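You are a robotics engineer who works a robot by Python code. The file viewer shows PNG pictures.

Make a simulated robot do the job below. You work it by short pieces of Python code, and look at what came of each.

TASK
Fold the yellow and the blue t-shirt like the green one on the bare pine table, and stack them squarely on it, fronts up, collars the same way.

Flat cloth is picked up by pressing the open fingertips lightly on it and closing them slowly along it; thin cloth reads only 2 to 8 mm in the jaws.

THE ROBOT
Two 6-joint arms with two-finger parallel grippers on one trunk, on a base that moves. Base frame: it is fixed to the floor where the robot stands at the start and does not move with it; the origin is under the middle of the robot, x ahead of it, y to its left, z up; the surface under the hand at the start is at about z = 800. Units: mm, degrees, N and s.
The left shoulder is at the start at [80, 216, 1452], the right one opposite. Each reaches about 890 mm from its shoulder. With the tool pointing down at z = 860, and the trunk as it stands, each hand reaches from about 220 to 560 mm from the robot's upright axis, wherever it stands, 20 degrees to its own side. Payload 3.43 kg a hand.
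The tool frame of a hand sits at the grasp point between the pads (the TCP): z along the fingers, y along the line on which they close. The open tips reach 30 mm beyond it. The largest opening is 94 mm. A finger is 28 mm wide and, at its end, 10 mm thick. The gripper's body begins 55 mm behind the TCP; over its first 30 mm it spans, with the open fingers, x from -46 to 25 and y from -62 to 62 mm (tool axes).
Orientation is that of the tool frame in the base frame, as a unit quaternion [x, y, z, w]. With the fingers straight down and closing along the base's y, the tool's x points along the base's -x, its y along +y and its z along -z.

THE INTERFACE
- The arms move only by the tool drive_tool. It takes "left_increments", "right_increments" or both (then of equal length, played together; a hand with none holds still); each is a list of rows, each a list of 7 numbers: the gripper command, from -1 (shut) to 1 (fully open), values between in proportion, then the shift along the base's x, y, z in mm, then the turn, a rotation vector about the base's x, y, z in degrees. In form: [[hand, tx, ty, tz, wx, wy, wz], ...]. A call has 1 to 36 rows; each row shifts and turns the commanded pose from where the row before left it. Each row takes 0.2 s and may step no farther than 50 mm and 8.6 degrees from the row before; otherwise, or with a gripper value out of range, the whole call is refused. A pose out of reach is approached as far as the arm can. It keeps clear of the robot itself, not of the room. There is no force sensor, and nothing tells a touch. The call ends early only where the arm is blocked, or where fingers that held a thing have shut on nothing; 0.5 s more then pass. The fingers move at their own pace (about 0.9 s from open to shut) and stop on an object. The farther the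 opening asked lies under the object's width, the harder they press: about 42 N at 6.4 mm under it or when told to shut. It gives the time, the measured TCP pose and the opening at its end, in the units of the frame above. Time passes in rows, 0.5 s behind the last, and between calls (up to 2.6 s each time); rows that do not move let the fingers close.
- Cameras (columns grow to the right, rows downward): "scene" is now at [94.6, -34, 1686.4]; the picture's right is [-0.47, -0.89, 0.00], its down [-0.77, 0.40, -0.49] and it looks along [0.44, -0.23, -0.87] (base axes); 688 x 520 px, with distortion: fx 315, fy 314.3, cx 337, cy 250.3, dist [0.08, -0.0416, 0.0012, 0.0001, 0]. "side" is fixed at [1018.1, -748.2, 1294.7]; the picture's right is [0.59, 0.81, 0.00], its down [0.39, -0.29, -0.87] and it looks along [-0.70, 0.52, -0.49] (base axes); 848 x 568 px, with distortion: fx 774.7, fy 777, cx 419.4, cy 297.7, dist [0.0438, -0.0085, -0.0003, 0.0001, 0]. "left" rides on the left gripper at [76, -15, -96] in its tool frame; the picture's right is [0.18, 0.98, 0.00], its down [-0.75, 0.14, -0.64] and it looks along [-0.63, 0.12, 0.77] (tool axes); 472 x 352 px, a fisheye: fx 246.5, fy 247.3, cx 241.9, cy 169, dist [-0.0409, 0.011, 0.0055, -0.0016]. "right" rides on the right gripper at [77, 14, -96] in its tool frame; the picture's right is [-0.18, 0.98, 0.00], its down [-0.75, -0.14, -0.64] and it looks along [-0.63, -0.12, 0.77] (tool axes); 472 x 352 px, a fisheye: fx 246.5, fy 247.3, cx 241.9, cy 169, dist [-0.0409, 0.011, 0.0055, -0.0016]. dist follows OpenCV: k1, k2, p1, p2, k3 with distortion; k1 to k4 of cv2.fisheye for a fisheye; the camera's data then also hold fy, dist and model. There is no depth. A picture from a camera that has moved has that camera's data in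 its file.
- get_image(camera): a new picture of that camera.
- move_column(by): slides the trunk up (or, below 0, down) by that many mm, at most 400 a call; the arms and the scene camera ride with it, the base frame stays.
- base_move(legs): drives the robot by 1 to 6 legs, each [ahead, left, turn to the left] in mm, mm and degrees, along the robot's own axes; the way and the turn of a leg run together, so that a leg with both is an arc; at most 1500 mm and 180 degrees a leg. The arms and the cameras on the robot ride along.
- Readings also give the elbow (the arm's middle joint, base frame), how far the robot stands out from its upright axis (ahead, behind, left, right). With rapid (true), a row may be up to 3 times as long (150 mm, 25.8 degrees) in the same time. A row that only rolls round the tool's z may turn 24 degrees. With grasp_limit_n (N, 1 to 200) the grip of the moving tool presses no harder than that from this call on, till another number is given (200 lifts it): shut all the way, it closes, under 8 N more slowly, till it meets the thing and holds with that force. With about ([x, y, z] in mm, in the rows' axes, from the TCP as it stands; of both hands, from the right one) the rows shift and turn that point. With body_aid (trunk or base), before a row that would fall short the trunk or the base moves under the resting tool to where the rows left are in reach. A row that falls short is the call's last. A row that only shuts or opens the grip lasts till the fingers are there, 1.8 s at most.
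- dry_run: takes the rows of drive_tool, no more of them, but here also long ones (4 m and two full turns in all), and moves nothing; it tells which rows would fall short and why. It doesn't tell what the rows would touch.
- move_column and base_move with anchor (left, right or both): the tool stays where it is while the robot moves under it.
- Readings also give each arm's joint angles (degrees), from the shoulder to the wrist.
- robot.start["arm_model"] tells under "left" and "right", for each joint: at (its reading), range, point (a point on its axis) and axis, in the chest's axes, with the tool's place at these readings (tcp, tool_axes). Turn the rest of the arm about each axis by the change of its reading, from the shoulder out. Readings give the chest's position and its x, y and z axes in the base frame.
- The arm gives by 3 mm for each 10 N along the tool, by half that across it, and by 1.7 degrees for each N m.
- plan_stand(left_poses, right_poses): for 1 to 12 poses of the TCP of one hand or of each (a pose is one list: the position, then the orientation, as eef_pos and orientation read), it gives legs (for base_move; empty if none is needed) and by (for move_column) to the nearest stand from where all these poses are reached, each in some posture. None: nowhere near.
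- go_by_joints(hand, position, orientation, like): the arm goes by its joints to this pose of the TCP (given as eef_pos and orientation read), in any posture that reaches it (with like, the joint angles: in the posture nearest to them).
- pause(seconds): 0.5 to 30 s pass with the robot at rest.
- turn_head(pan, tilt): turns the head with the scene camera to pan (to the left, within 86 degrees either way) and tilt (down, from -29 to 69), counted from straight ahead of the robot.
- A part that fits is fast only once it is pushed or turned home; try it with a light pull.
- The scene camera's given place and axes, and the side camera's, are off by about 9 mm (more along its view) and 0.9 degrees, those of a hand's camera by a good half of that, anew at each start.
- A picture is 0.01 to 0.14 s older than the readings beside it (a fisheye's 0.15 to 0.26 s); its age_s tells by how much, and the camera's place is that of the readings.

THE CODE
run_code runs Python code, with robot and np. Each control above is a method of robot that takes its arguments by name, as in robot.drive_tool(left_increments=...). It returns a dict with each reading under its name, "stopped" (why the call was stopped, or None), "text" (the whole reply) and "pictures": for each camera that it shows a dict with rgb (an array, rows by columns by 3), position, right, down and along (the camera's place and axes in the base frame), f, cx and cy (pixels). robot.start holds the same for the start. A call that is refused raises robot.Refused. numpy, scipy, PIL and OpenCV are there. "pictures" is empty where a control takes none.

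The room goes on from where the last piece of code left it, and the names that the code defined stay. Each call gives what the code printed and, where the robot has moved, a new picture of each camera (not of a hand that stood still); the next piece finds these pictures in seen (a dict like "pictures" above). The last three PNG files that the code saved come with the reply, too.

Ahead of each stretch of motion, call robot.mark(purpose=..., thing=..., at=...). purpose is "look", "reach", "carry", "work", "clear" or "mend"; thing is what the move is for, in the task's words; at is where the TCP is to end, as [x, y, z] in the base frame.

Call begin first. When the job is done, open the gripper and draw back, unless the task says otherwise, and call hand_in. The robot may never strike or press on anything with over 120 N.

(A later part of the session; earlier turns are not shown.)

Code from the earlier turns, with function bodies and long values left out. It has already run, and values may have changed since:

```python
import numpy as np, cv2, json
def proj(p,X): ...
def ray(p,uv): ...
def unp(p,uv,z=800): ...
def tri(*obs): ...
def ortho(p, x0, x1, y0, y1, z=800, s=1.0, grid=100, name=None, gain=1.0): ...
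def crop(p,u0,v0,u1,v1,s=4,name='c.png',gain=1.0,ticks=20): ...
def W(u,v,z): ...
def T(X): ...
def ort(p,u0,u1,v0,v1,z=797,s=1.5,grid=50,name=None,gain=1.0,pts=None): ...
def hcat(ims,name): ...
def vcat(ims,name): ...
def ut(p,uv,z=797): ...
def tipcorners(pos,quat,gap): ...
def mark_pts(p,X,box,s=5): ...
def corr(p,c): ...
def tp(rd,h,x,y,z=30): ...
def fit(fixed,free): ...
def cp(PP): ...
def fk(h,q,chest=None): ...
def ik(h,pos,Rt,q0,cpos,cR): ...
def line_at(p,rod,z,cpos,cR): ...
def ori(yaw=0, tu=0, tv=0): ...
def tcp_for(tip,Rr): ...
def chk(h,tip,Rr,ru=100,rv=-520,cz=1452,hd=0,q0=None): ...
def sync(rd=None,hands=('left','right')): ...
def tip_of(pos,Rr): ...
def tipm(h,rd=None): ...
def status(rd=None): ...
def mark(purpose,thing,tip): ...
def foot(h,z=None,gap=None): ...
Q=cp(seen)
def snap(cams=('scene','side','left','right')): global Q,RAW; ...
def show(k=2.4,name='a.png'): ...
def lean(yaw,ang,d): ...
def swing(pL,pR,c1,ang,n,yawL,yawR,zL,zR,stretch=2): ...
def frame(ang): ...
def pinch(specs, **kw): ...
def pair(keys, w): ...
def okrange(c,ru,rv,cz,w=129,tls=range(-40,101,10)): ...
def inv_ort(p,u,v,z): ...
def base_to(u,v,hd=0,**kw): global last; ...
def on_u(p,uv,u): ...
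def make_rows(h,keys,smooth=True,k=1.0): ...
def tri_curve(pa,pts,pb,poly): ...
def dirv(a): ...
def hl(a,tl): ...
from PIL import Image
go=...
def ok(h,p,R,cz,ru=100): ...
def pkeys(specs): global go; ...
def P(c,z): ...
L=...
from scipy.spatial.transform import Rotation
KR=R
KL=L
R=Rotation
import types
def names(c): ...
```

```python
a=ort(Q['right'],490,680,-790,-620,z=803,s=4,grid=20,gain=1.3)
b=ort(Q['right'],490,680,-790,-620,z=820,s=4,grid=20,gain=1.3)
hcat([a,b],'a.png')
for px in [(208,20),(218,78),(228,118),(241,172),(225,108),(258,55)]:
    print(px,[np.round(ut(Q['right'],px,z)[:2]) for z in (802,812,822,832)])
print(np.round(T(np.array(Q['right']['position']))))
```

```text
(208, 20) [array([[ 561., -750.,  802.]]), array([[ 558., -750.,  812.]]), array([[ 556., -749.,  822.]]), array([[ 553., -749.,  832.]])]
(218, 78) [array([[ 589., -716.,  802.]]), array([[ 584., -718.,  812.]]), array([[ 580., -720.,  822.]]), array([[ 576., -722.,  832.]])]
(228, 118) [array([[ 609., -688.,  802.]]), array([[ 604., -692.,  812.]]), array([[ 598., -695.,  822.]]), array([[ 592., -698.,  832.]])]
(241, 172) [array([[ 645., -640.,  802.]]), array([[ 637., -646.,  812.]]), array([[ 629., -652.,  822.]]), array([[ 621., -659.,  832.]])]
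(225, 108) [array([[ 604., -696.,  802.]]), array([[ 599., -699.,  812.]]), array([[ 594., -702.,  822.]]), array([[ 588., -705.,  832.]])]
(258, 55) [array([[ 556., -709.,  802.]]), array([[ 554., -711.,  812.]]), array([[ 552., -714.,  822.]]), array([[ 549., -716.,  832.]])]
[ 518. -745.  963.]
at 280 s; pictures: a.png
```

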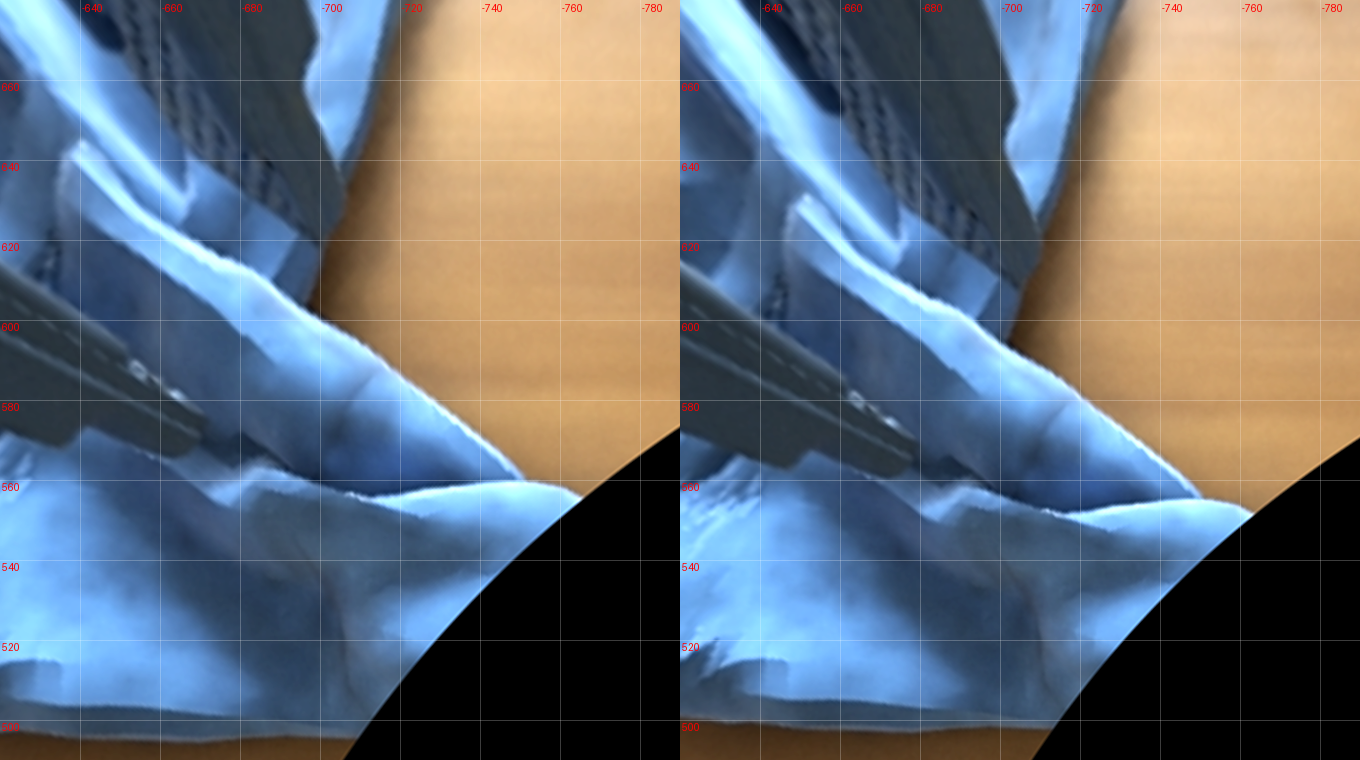

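```python
nR=np.array([0.8,-0.6]); ER=np.array([580.5,-721.]); cR=ER-7*nR
mark('reach','right shoulder of the blue t-shirt',(cR[0],cR[1],802))
_,KR=pkeys({'right':(tuple(cR),tuple(-nR),53,28,805.5,9)})
KR=[(2,(cR[0],cR[1],836),KR[0][2],28)]+[(k[0]+2,)+tuple(k[1:]) for k in KR]
for k in KR: print(k[0],None if k[1] is None else np.round(k[1],1),k[3])
go(None,KR,smooth=False)
snap()
crop(Q['right'],100,0,440,250,s=3,name='a.png',gain=1.4)
```

```text
2 [ 574.9 -716.8  836. ] 28
4 [ 574.9 -716.8  810.5] 28
5 [ 574.9 -716.8  801.6] 28
6 [ 574.5 -716.5  801.7] 23
8 [ 571.2 -714.   802.4] 13
9 [ 568.6 -712.1  802.9] 0
10 [ 566.4 -710.5  803.4] 0
11 [ 565.3 -709.6  803.6] 0
12 None 0
Traceback (most recent call last):
  File "code104", line 6, in <module>
    go(None,KR,smooth=False)
    ~~^^^^^^^^^^^^^^^^^^^^^^
  File "code72", line 35, in go
    if 'would fall short' in txt: raise RuntimeError(txt)
                                  ^^^^^^^^^^^^^^^^^^^^^^^
RuntimeError: right hand would fall short: row 2 (row 2: joint 5 at its end (1 is at the shoulder); short by 7.0 mm and 3.0 degrees; another posture of the arm reaches the last pose; with body_aid the robot looks for a place from which the rows are in reach)
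at 280 s; pictures: scene, side
```

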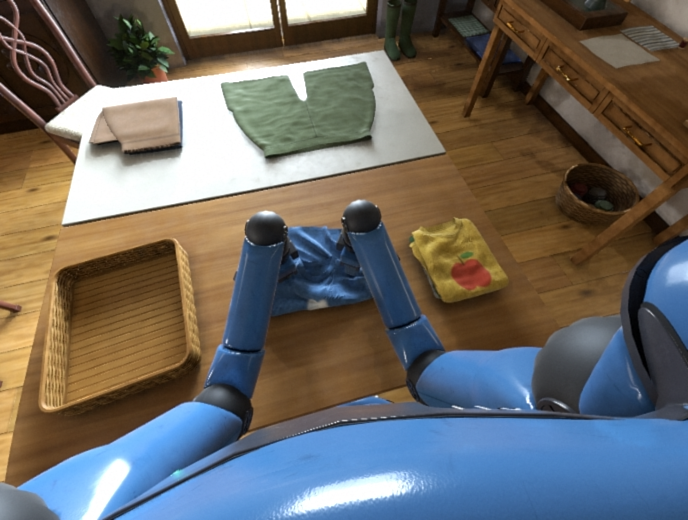

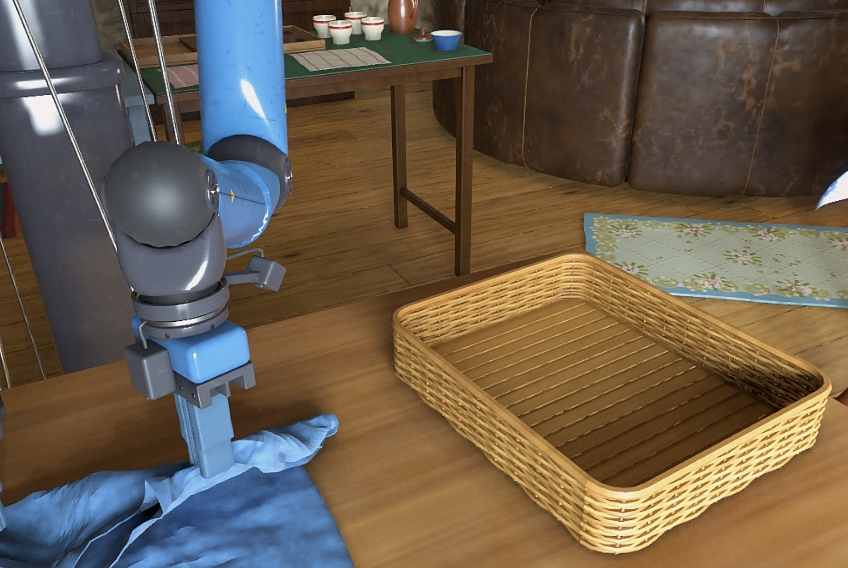

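```python
last=robot.move_column(by=90,anchor='both'); sync()
go(None,KR,smooth=False)
snap()
crop(Q['right'],100,0,440,250,s=3,name='a.png',gain=1.4)
```

```text
left tip [ 592.2 -509.5  862.3] err [-0.2  0.2  1.3] 0.1 gap 3.6 q [-25.0, 11.6, 0.0, 87.6, -2.2, -93.8, -47.1]
right tip [ 566.2 -710.2  805.5] err [ 0.9 -0.7  1.8] 0.2 gap 3.2 q [-3.5, 10.1, 0.0, 79.1, 5.9, -96.1, -49.3]
t 284.6 chest [ 100.  -541.2 1429.1] stopped None
at 285 s; pictures: scene, right, side, a.png
```

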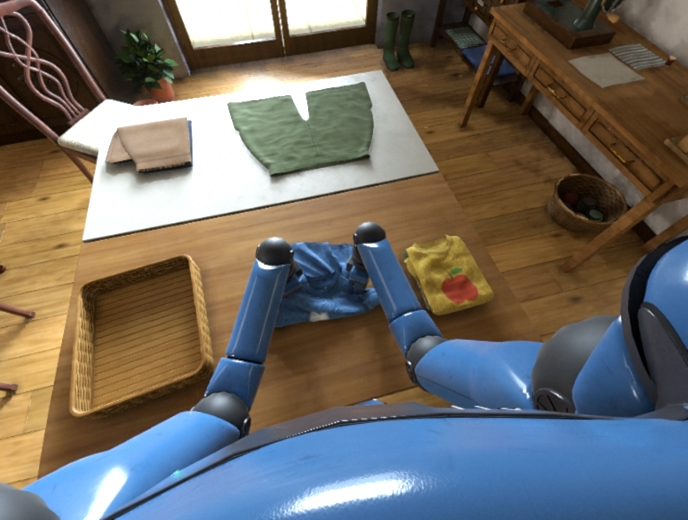

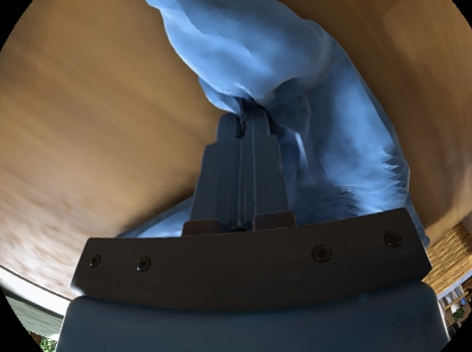

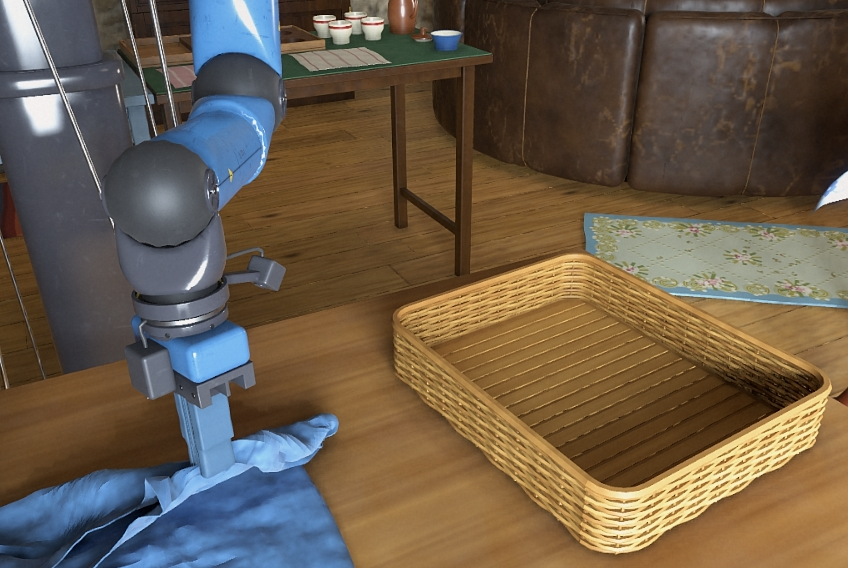

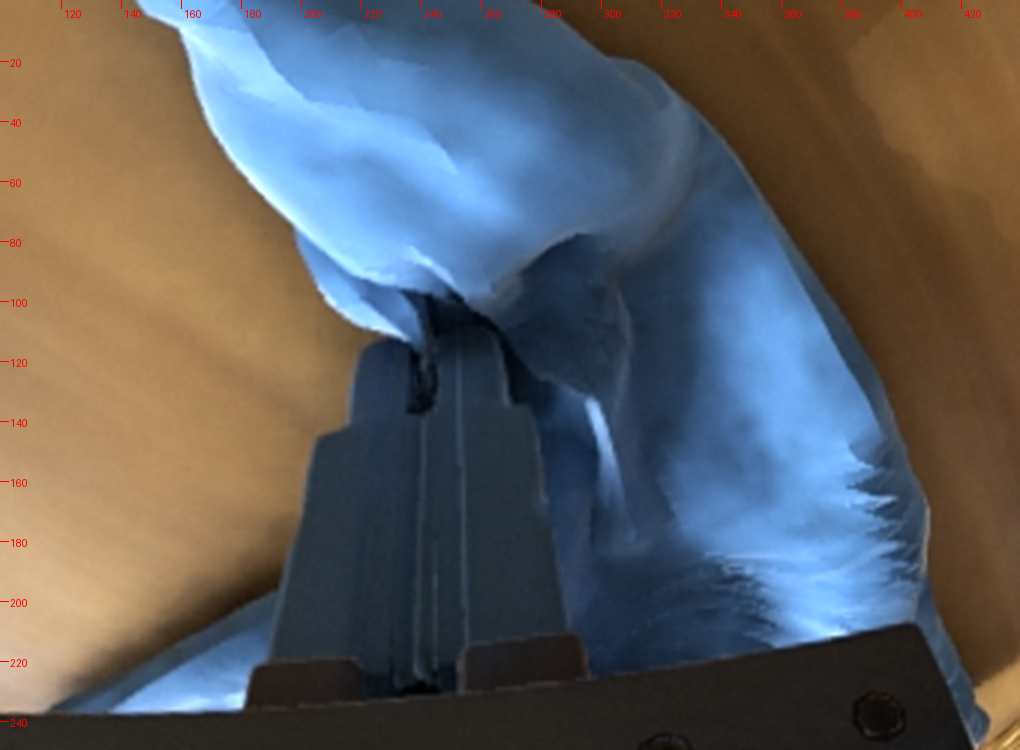

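```python
mark('work','unfold the collar part of the blue t-shirt',(505,-712,915))
go([(3,(575,-503,878),ori(-75,8),0),(7,(505,-478,925),ori(-88,12),0)],[(3,(558,-712,858),ori(64,4),0),(7,(505,-712,915),ori(85,12),0)])
snap()
ort(Q['scene'],420,820,-850,-300,z=805,s=2,grid=50,name='a.png',gain=1.3)
Image.fromarray(np.hstack([Q['left']['rgb'],Q['right']['rgb']])).resize((1416,528)).save('c.png')
```

```text
left tip [ 504.7 -477.8  926.2] err [-0.4  0.2  1.2] 0.3 gap 3.6 q [-28.9, -4.8, 0.0, 118.0, -6.1, -102.4, -60.7]
right tip [ 505.2 -711.7  916.5] err [0.2 0.3 1.5] 0.2 gap 2.8 q [-9.6, -10.4, 0.0, 121.7, -2.1, -99.4, -76.4]
t 286.7 chest [ 100.6 -541.3 1429.1] stopped None
at 287 s; pictures: scene, right, left, side, a.png, c.png
```

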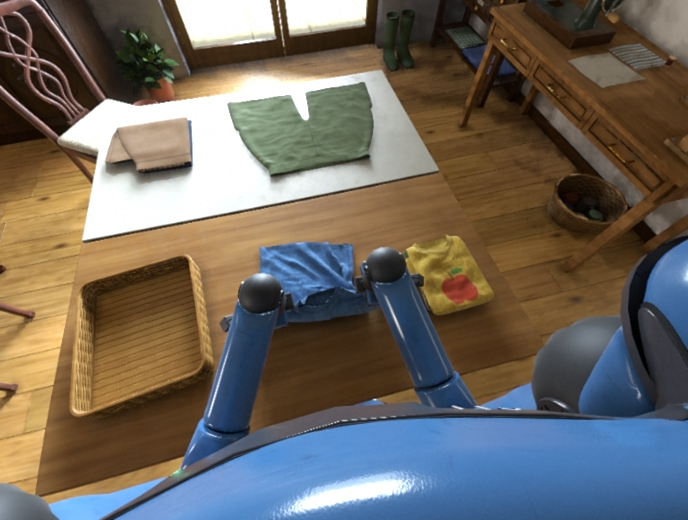

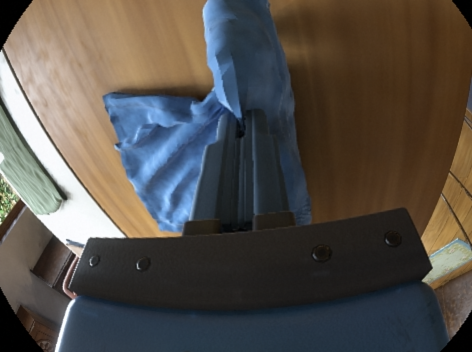

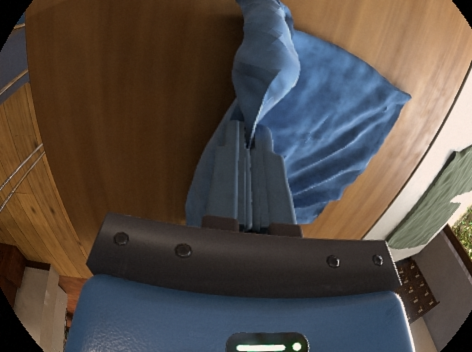

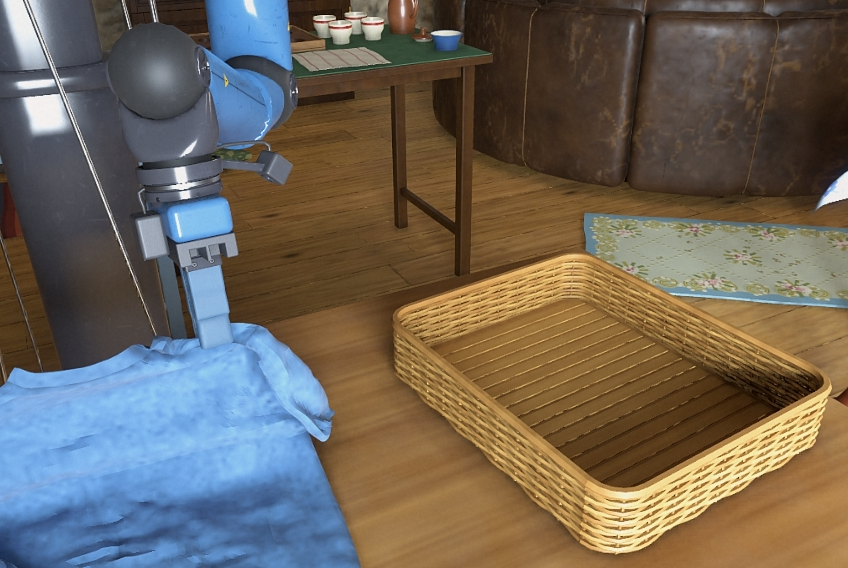

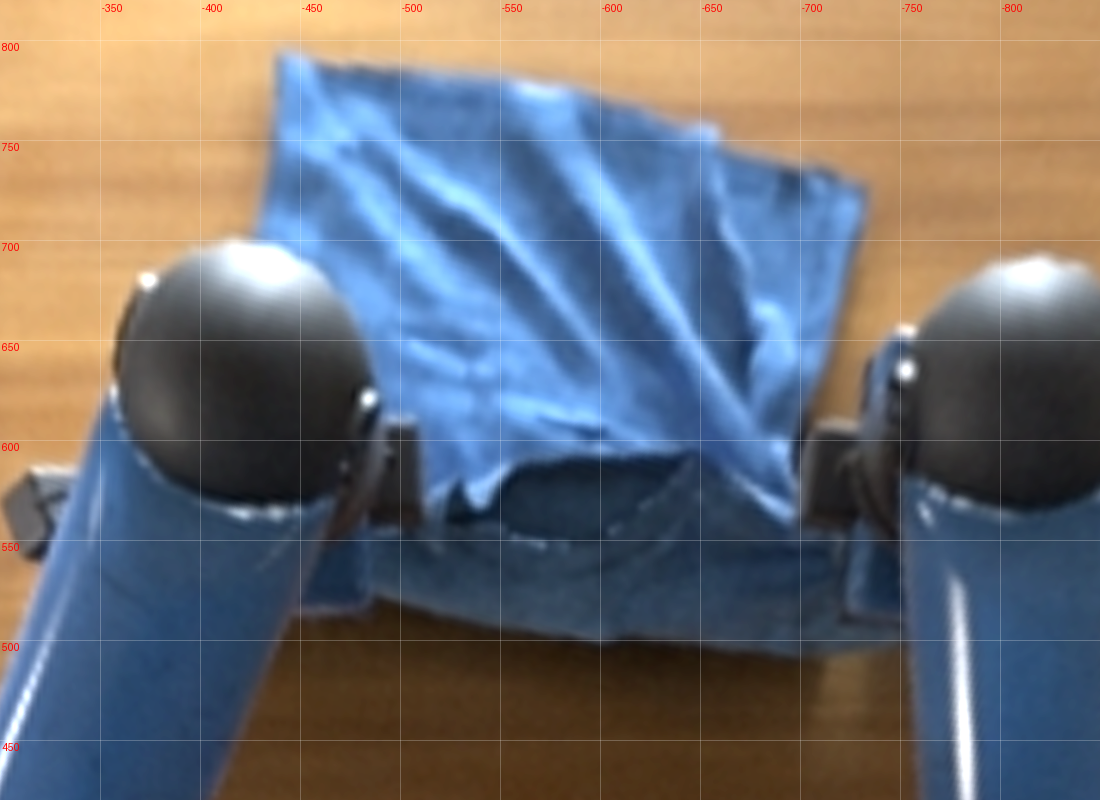

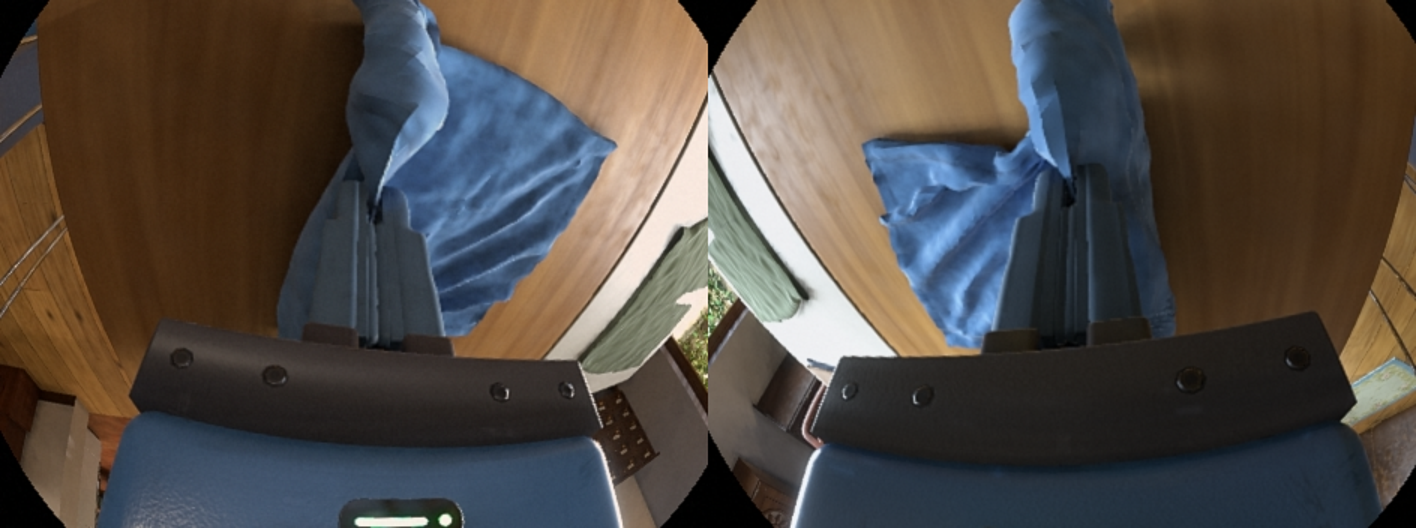

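```python
mark('work','unfold the collar part of the blue t-shirt',(352,-718,808))
KL=[(3,(450,-479,925),ori(-92,14),0),(6,(395,-481,880),ori(-96,16),0),(9,(360,-482,830),ori(-100,18),0),(11,(346,-482,808),ori(-100,18),0)]
KR=[(3,(452,-714,915),ori(92,14),0),(6,(398,-717,874),ori(97,16),0),(9,(365,-718,828),ori(101,18),0),(11,(352,-718,808),ori(102,18),0)]
go(KL,KR,dry=True)
```

```text
rows 11 max step 26.8 2.4 every row is in reach
at 288 s; pictures: scene, side
```

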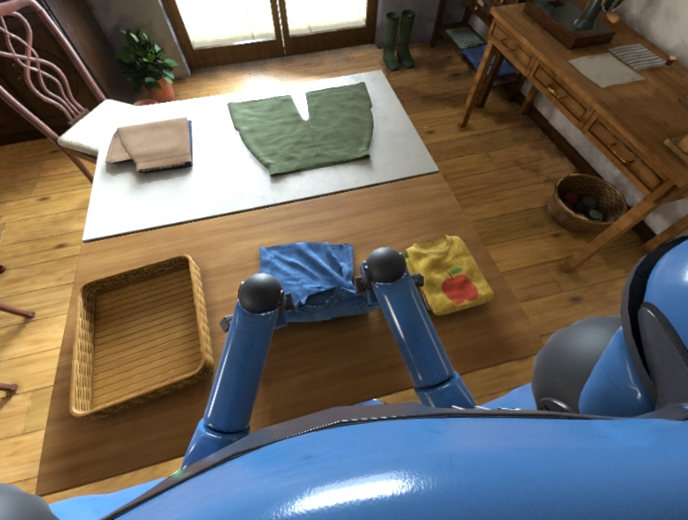

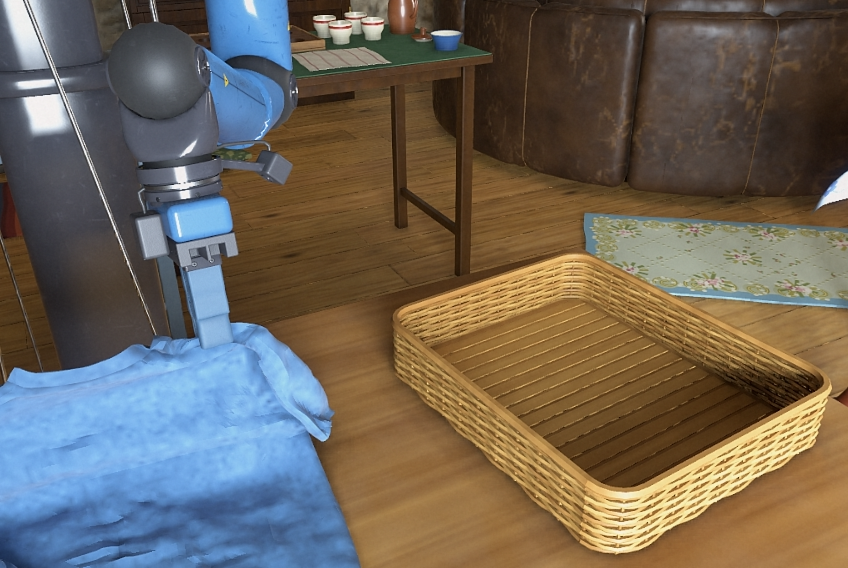

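```python
go(KL,KR)
snap()
ort(Q['scene'],280,820,-900,-280,z=805,s=1.8,grid=50,name='a.png',gain=1.3)
Image.fromarray(np.hstack([Q['left']['rgb'],Q['right']['rgb']])).resize((1416,528)).save('c.png')
```

```text
left tip [ 346.1 -482.   809.3] err [-0.1  0.1  1.3] 0.4 gap 4.0 q [-59.3, -27.4, 0.0, 113.6, -16.0, -77.0, -38.1]
right tip [ 351.6 -718.3  809.3] err [-0.5 -0.2  1.3] 0.2 gap 2.8 q [-21.7, -39.1, 0.0, 119.0, -7.4, -63.3, -78.2]
t 291.2 chest [  99.9 -541.2 1429.2] stopped None
at 291 s; pictures: scene, right, left, side, a.png, c.png
```

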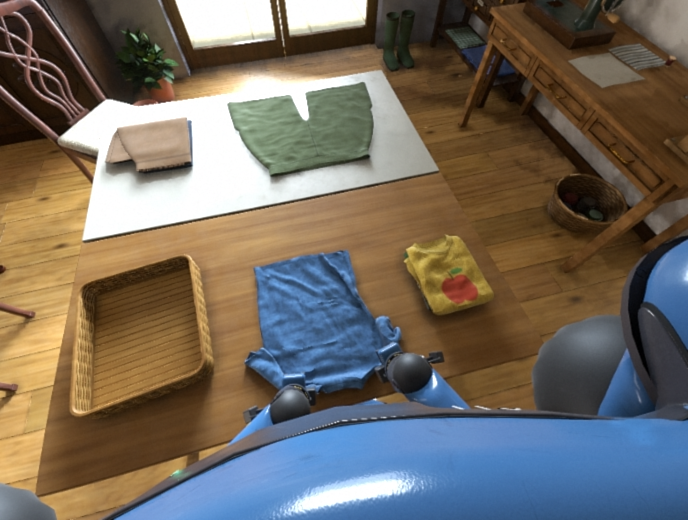

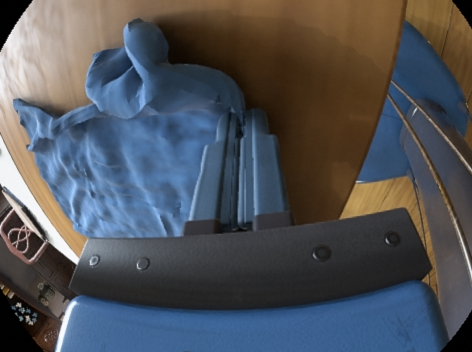

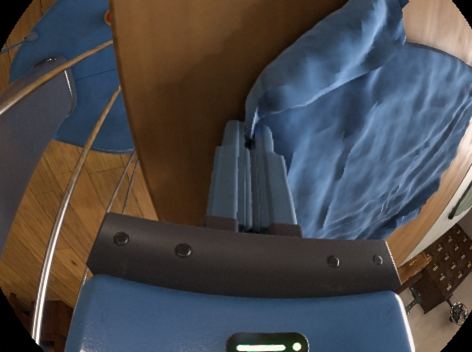

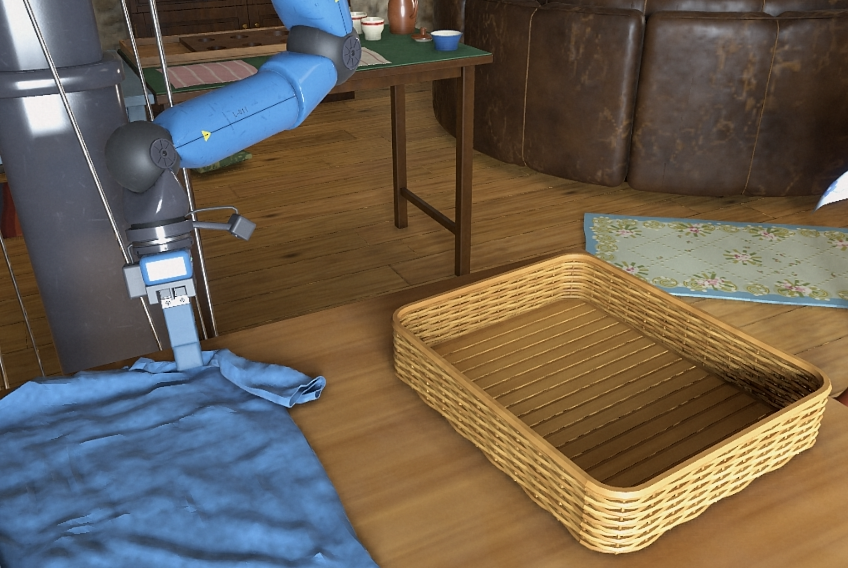

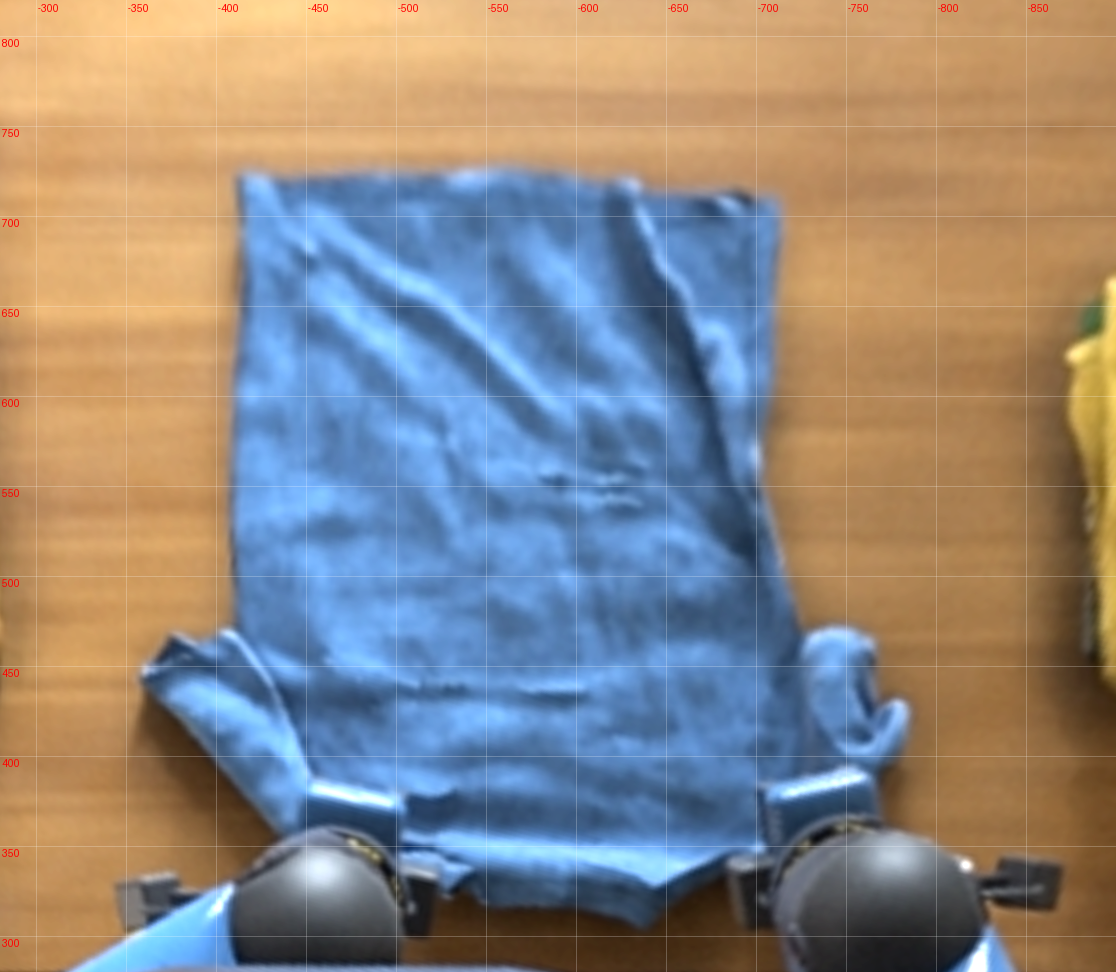

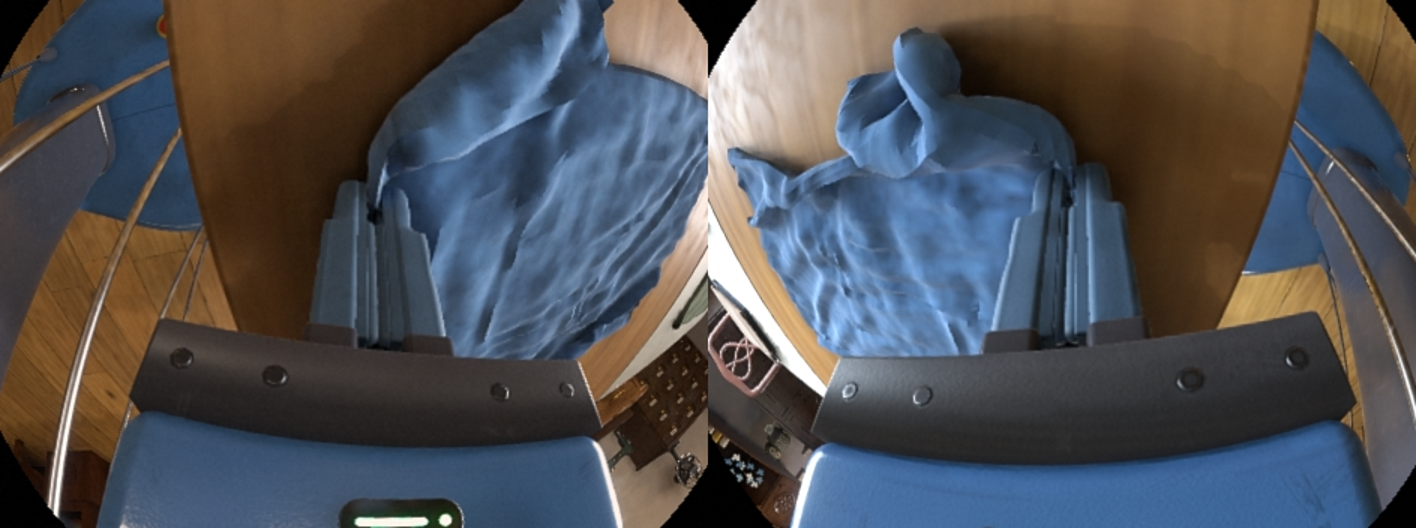

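```python
mark('clear','shoulders of the blue t-shirt',(330,-718,830))
KL=[(1,(346,-482,805),None,0),(3,(343,-482,807),ori(-100,15),20),(6,(318,-479,809),ori(-100,4),20),(8,(322,-476,845),ori(-96,3),24)]
KR=[(1,(352,-718,805),None,0),(3,(349,-718,807),ori(102,15),20),(6,(324,-722,809),ori(102,4),20),(8,(328,-726,845),ori(98,3),24)]
go(KL,KR,quiet=True)
mark('reach','sleeves of the blue t-shirt',(440,-765,885))
go([(2,(350,-455,875),ori(-83,3),30),(7,(445,-395,885),ori(-48,2),36)],[(2,(355,-738,875),ori(85,3),30),(7,(440,-765,885),ori(50,2),36)])
snap()
ort(Q['scene'],280,820,-900,-280,z=805,s=1.8,grid=50,name='a.png',gain=1.3)
crop(Q['left'],100,0,440,250,s=4,name='b.png',gain=1.5)
crop(Q['right'],60,0,400,250,s=4,name='c.png',gain=1.5)
```

```text
left tip [ 444.8 -395.3  886.1] err [-0.3 -0.5  1.1] 0.4 gap 36.0 q [-15.4, -13.8, 0.0, 119.9, -0.9, -104.0, -32.7]
right tip [ 440.  -764.6  885.4] err [-0.   0.4  0.4] 0.3 gap 36.0 q [1.4, -15.9, 0.0, 121.5, -0.2, -103.5, -51.7]
t 295.4 chest [  99.8 -541.2 1429.1] stopped None
at 295 s; pictures: scene, right, left, side, a.png, b.png, c.png
```

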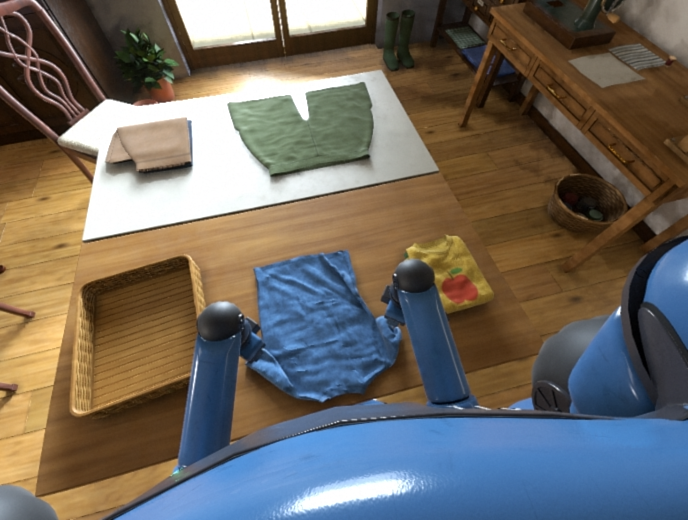

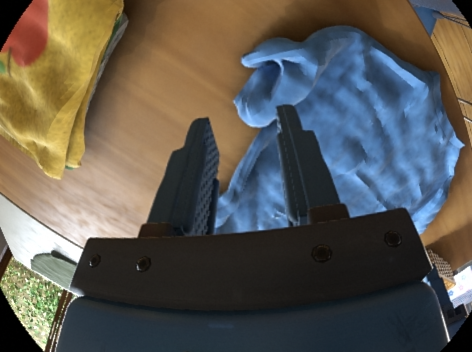

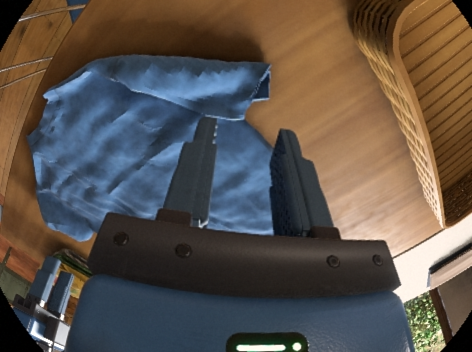

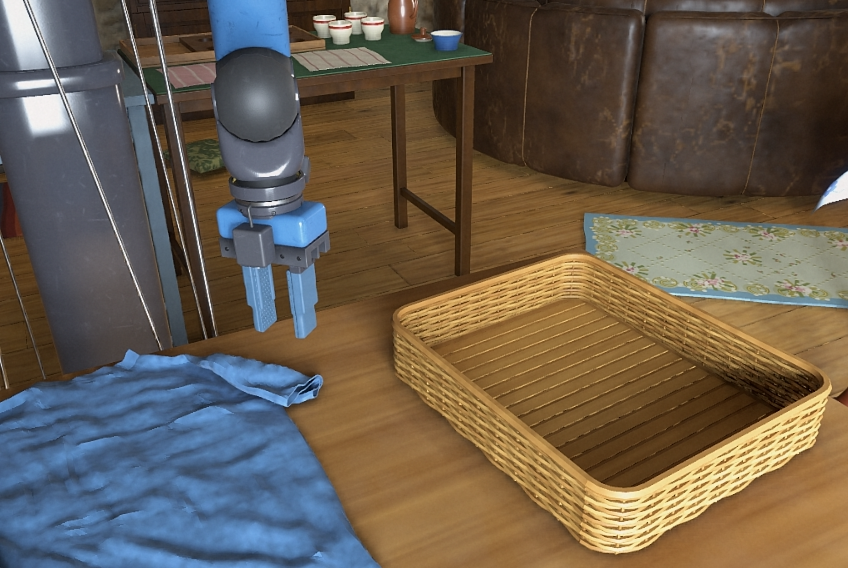

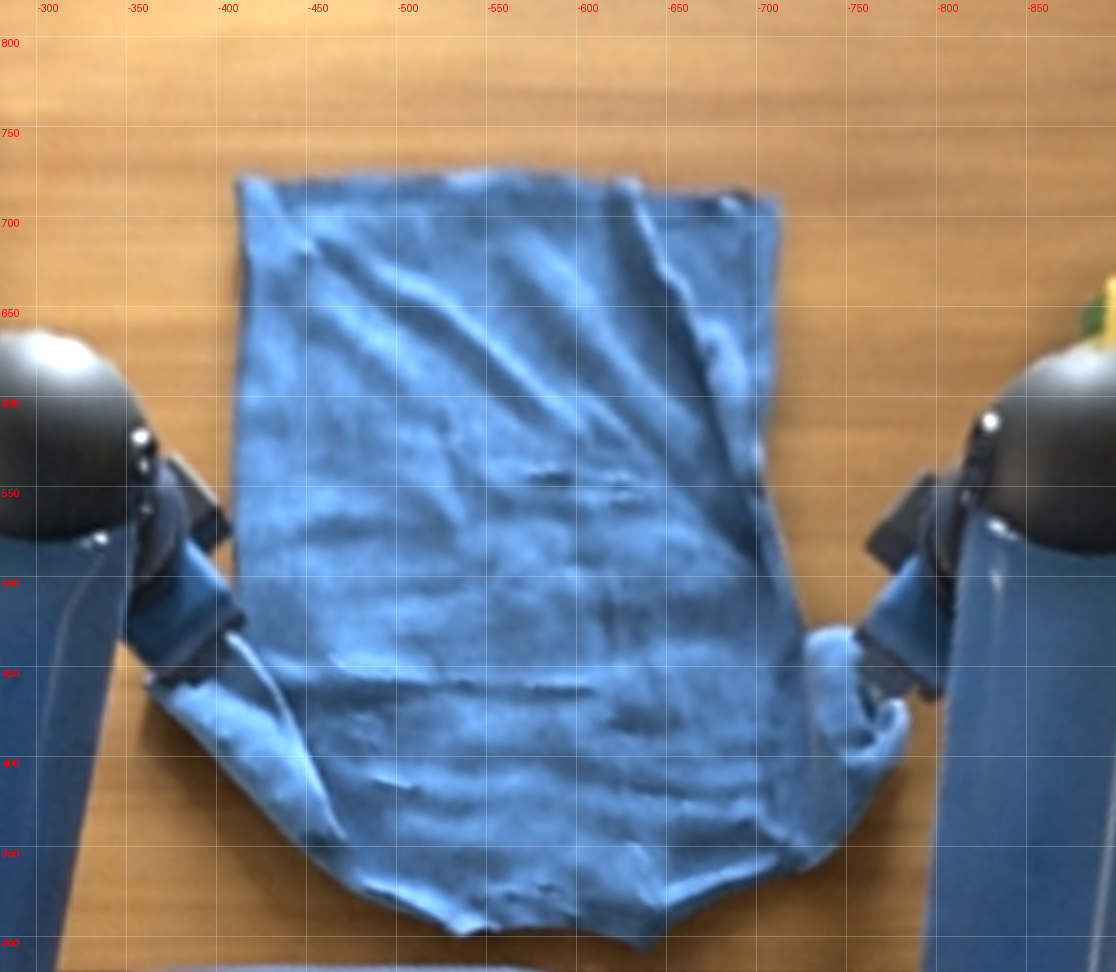

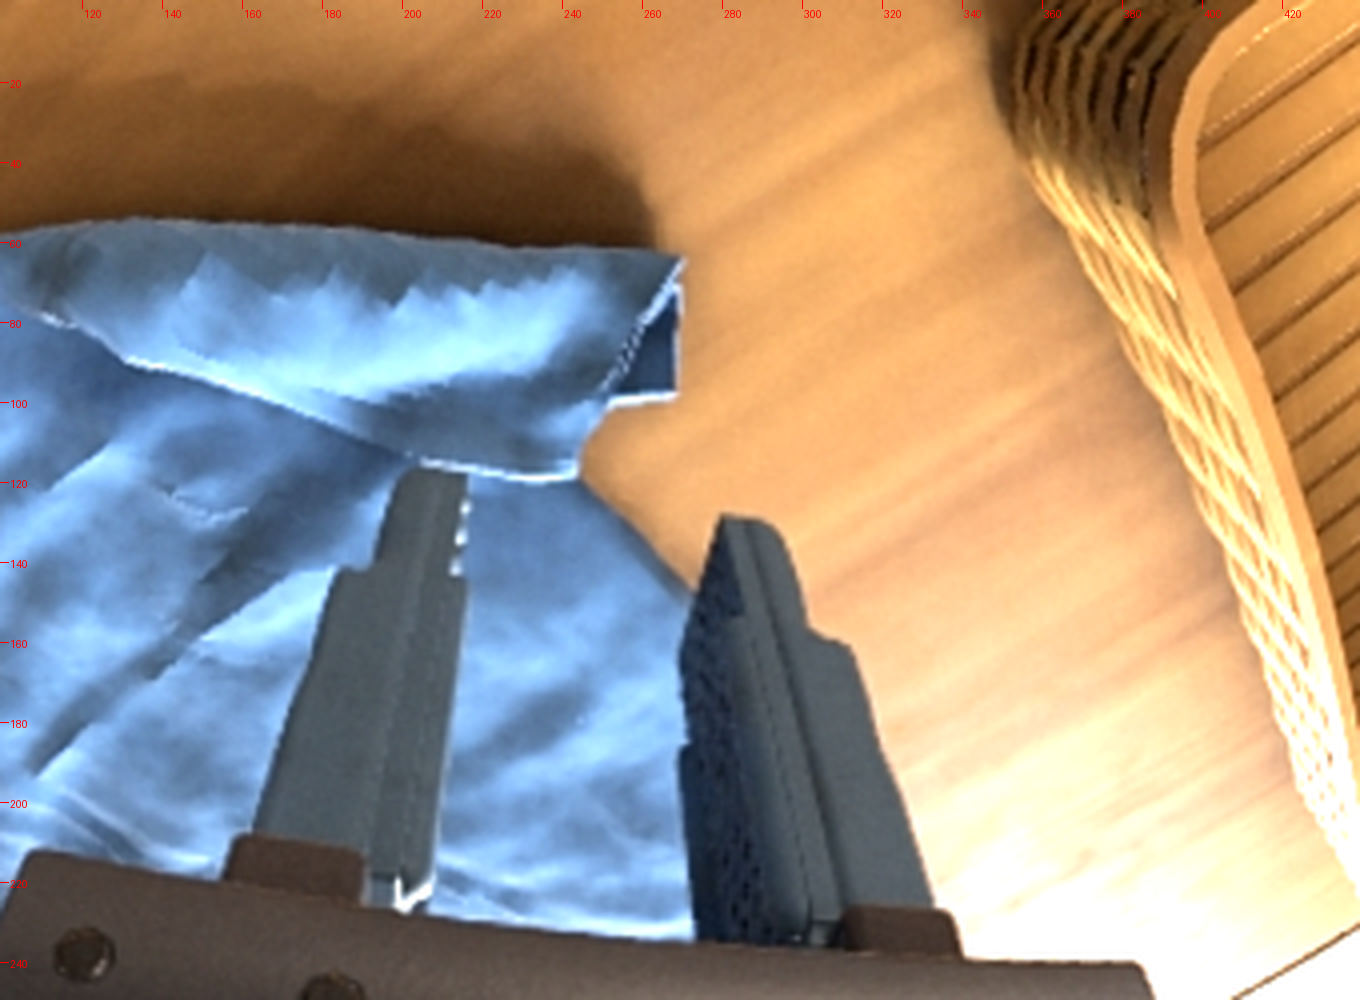

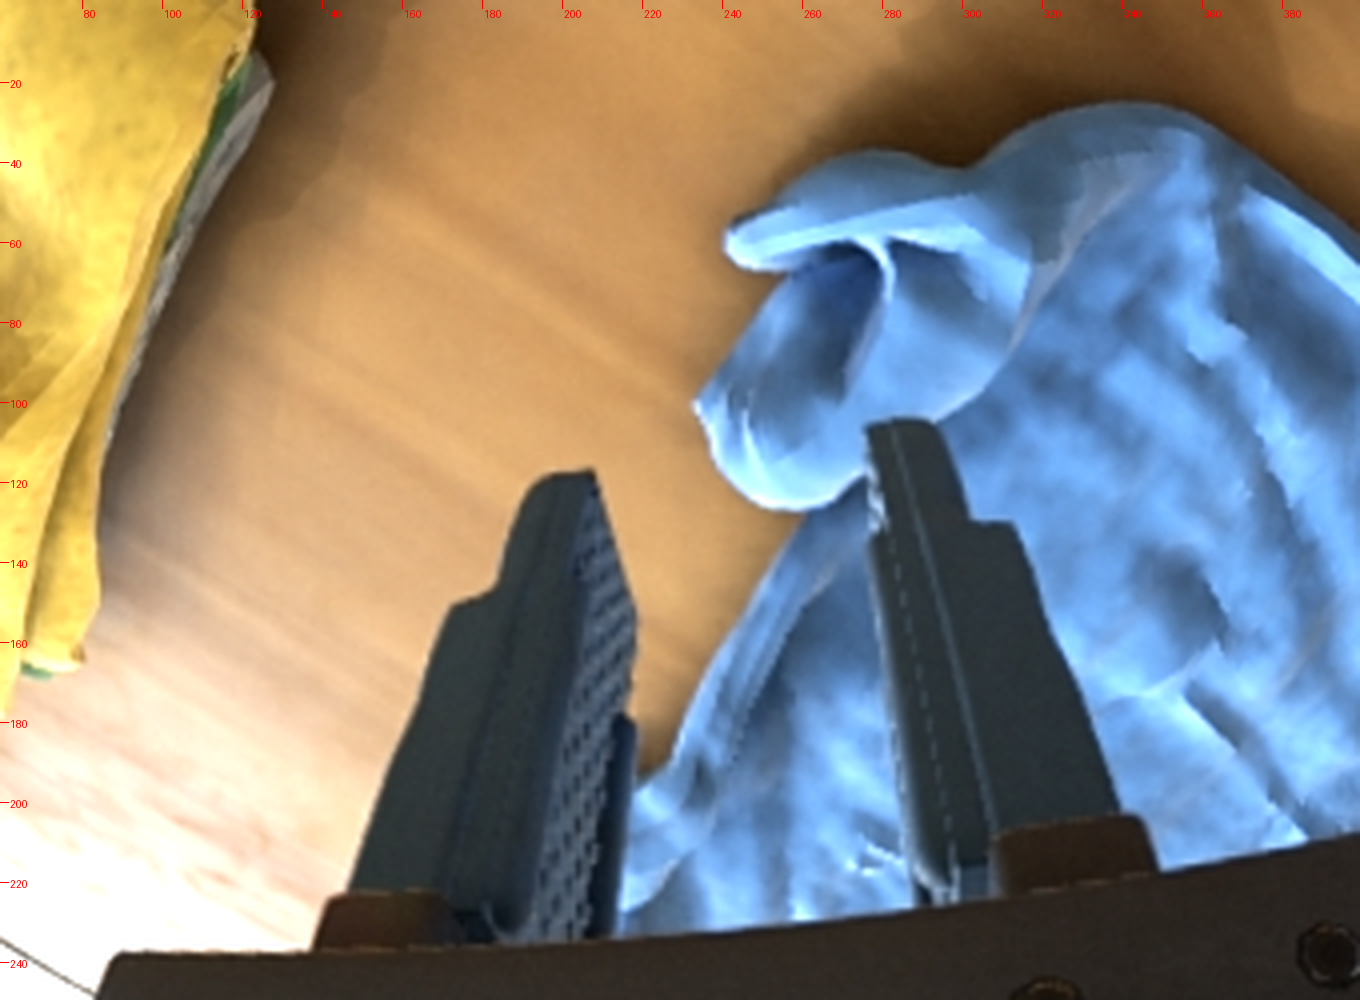

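```python
a=ort(Q['left'],320,520,-500,-320,z=810,s=4,grid=20,gain=1.4)
b=ort(Q['right'],320,520,-840,-660,z=810,s=4,grid=20,gain=1.4)
hcat([a,b],'a.png')
crop(Q['side'],190,340,340,430,s=8,name='b.png',gain=1.2,ticks=10)
crop(Q['scene'],360,290,430,380,s=10,name='c.png',gain=1.3,ticks=10)
```

```text
at 295 s; pictures: a.png, b.png, c.png
```

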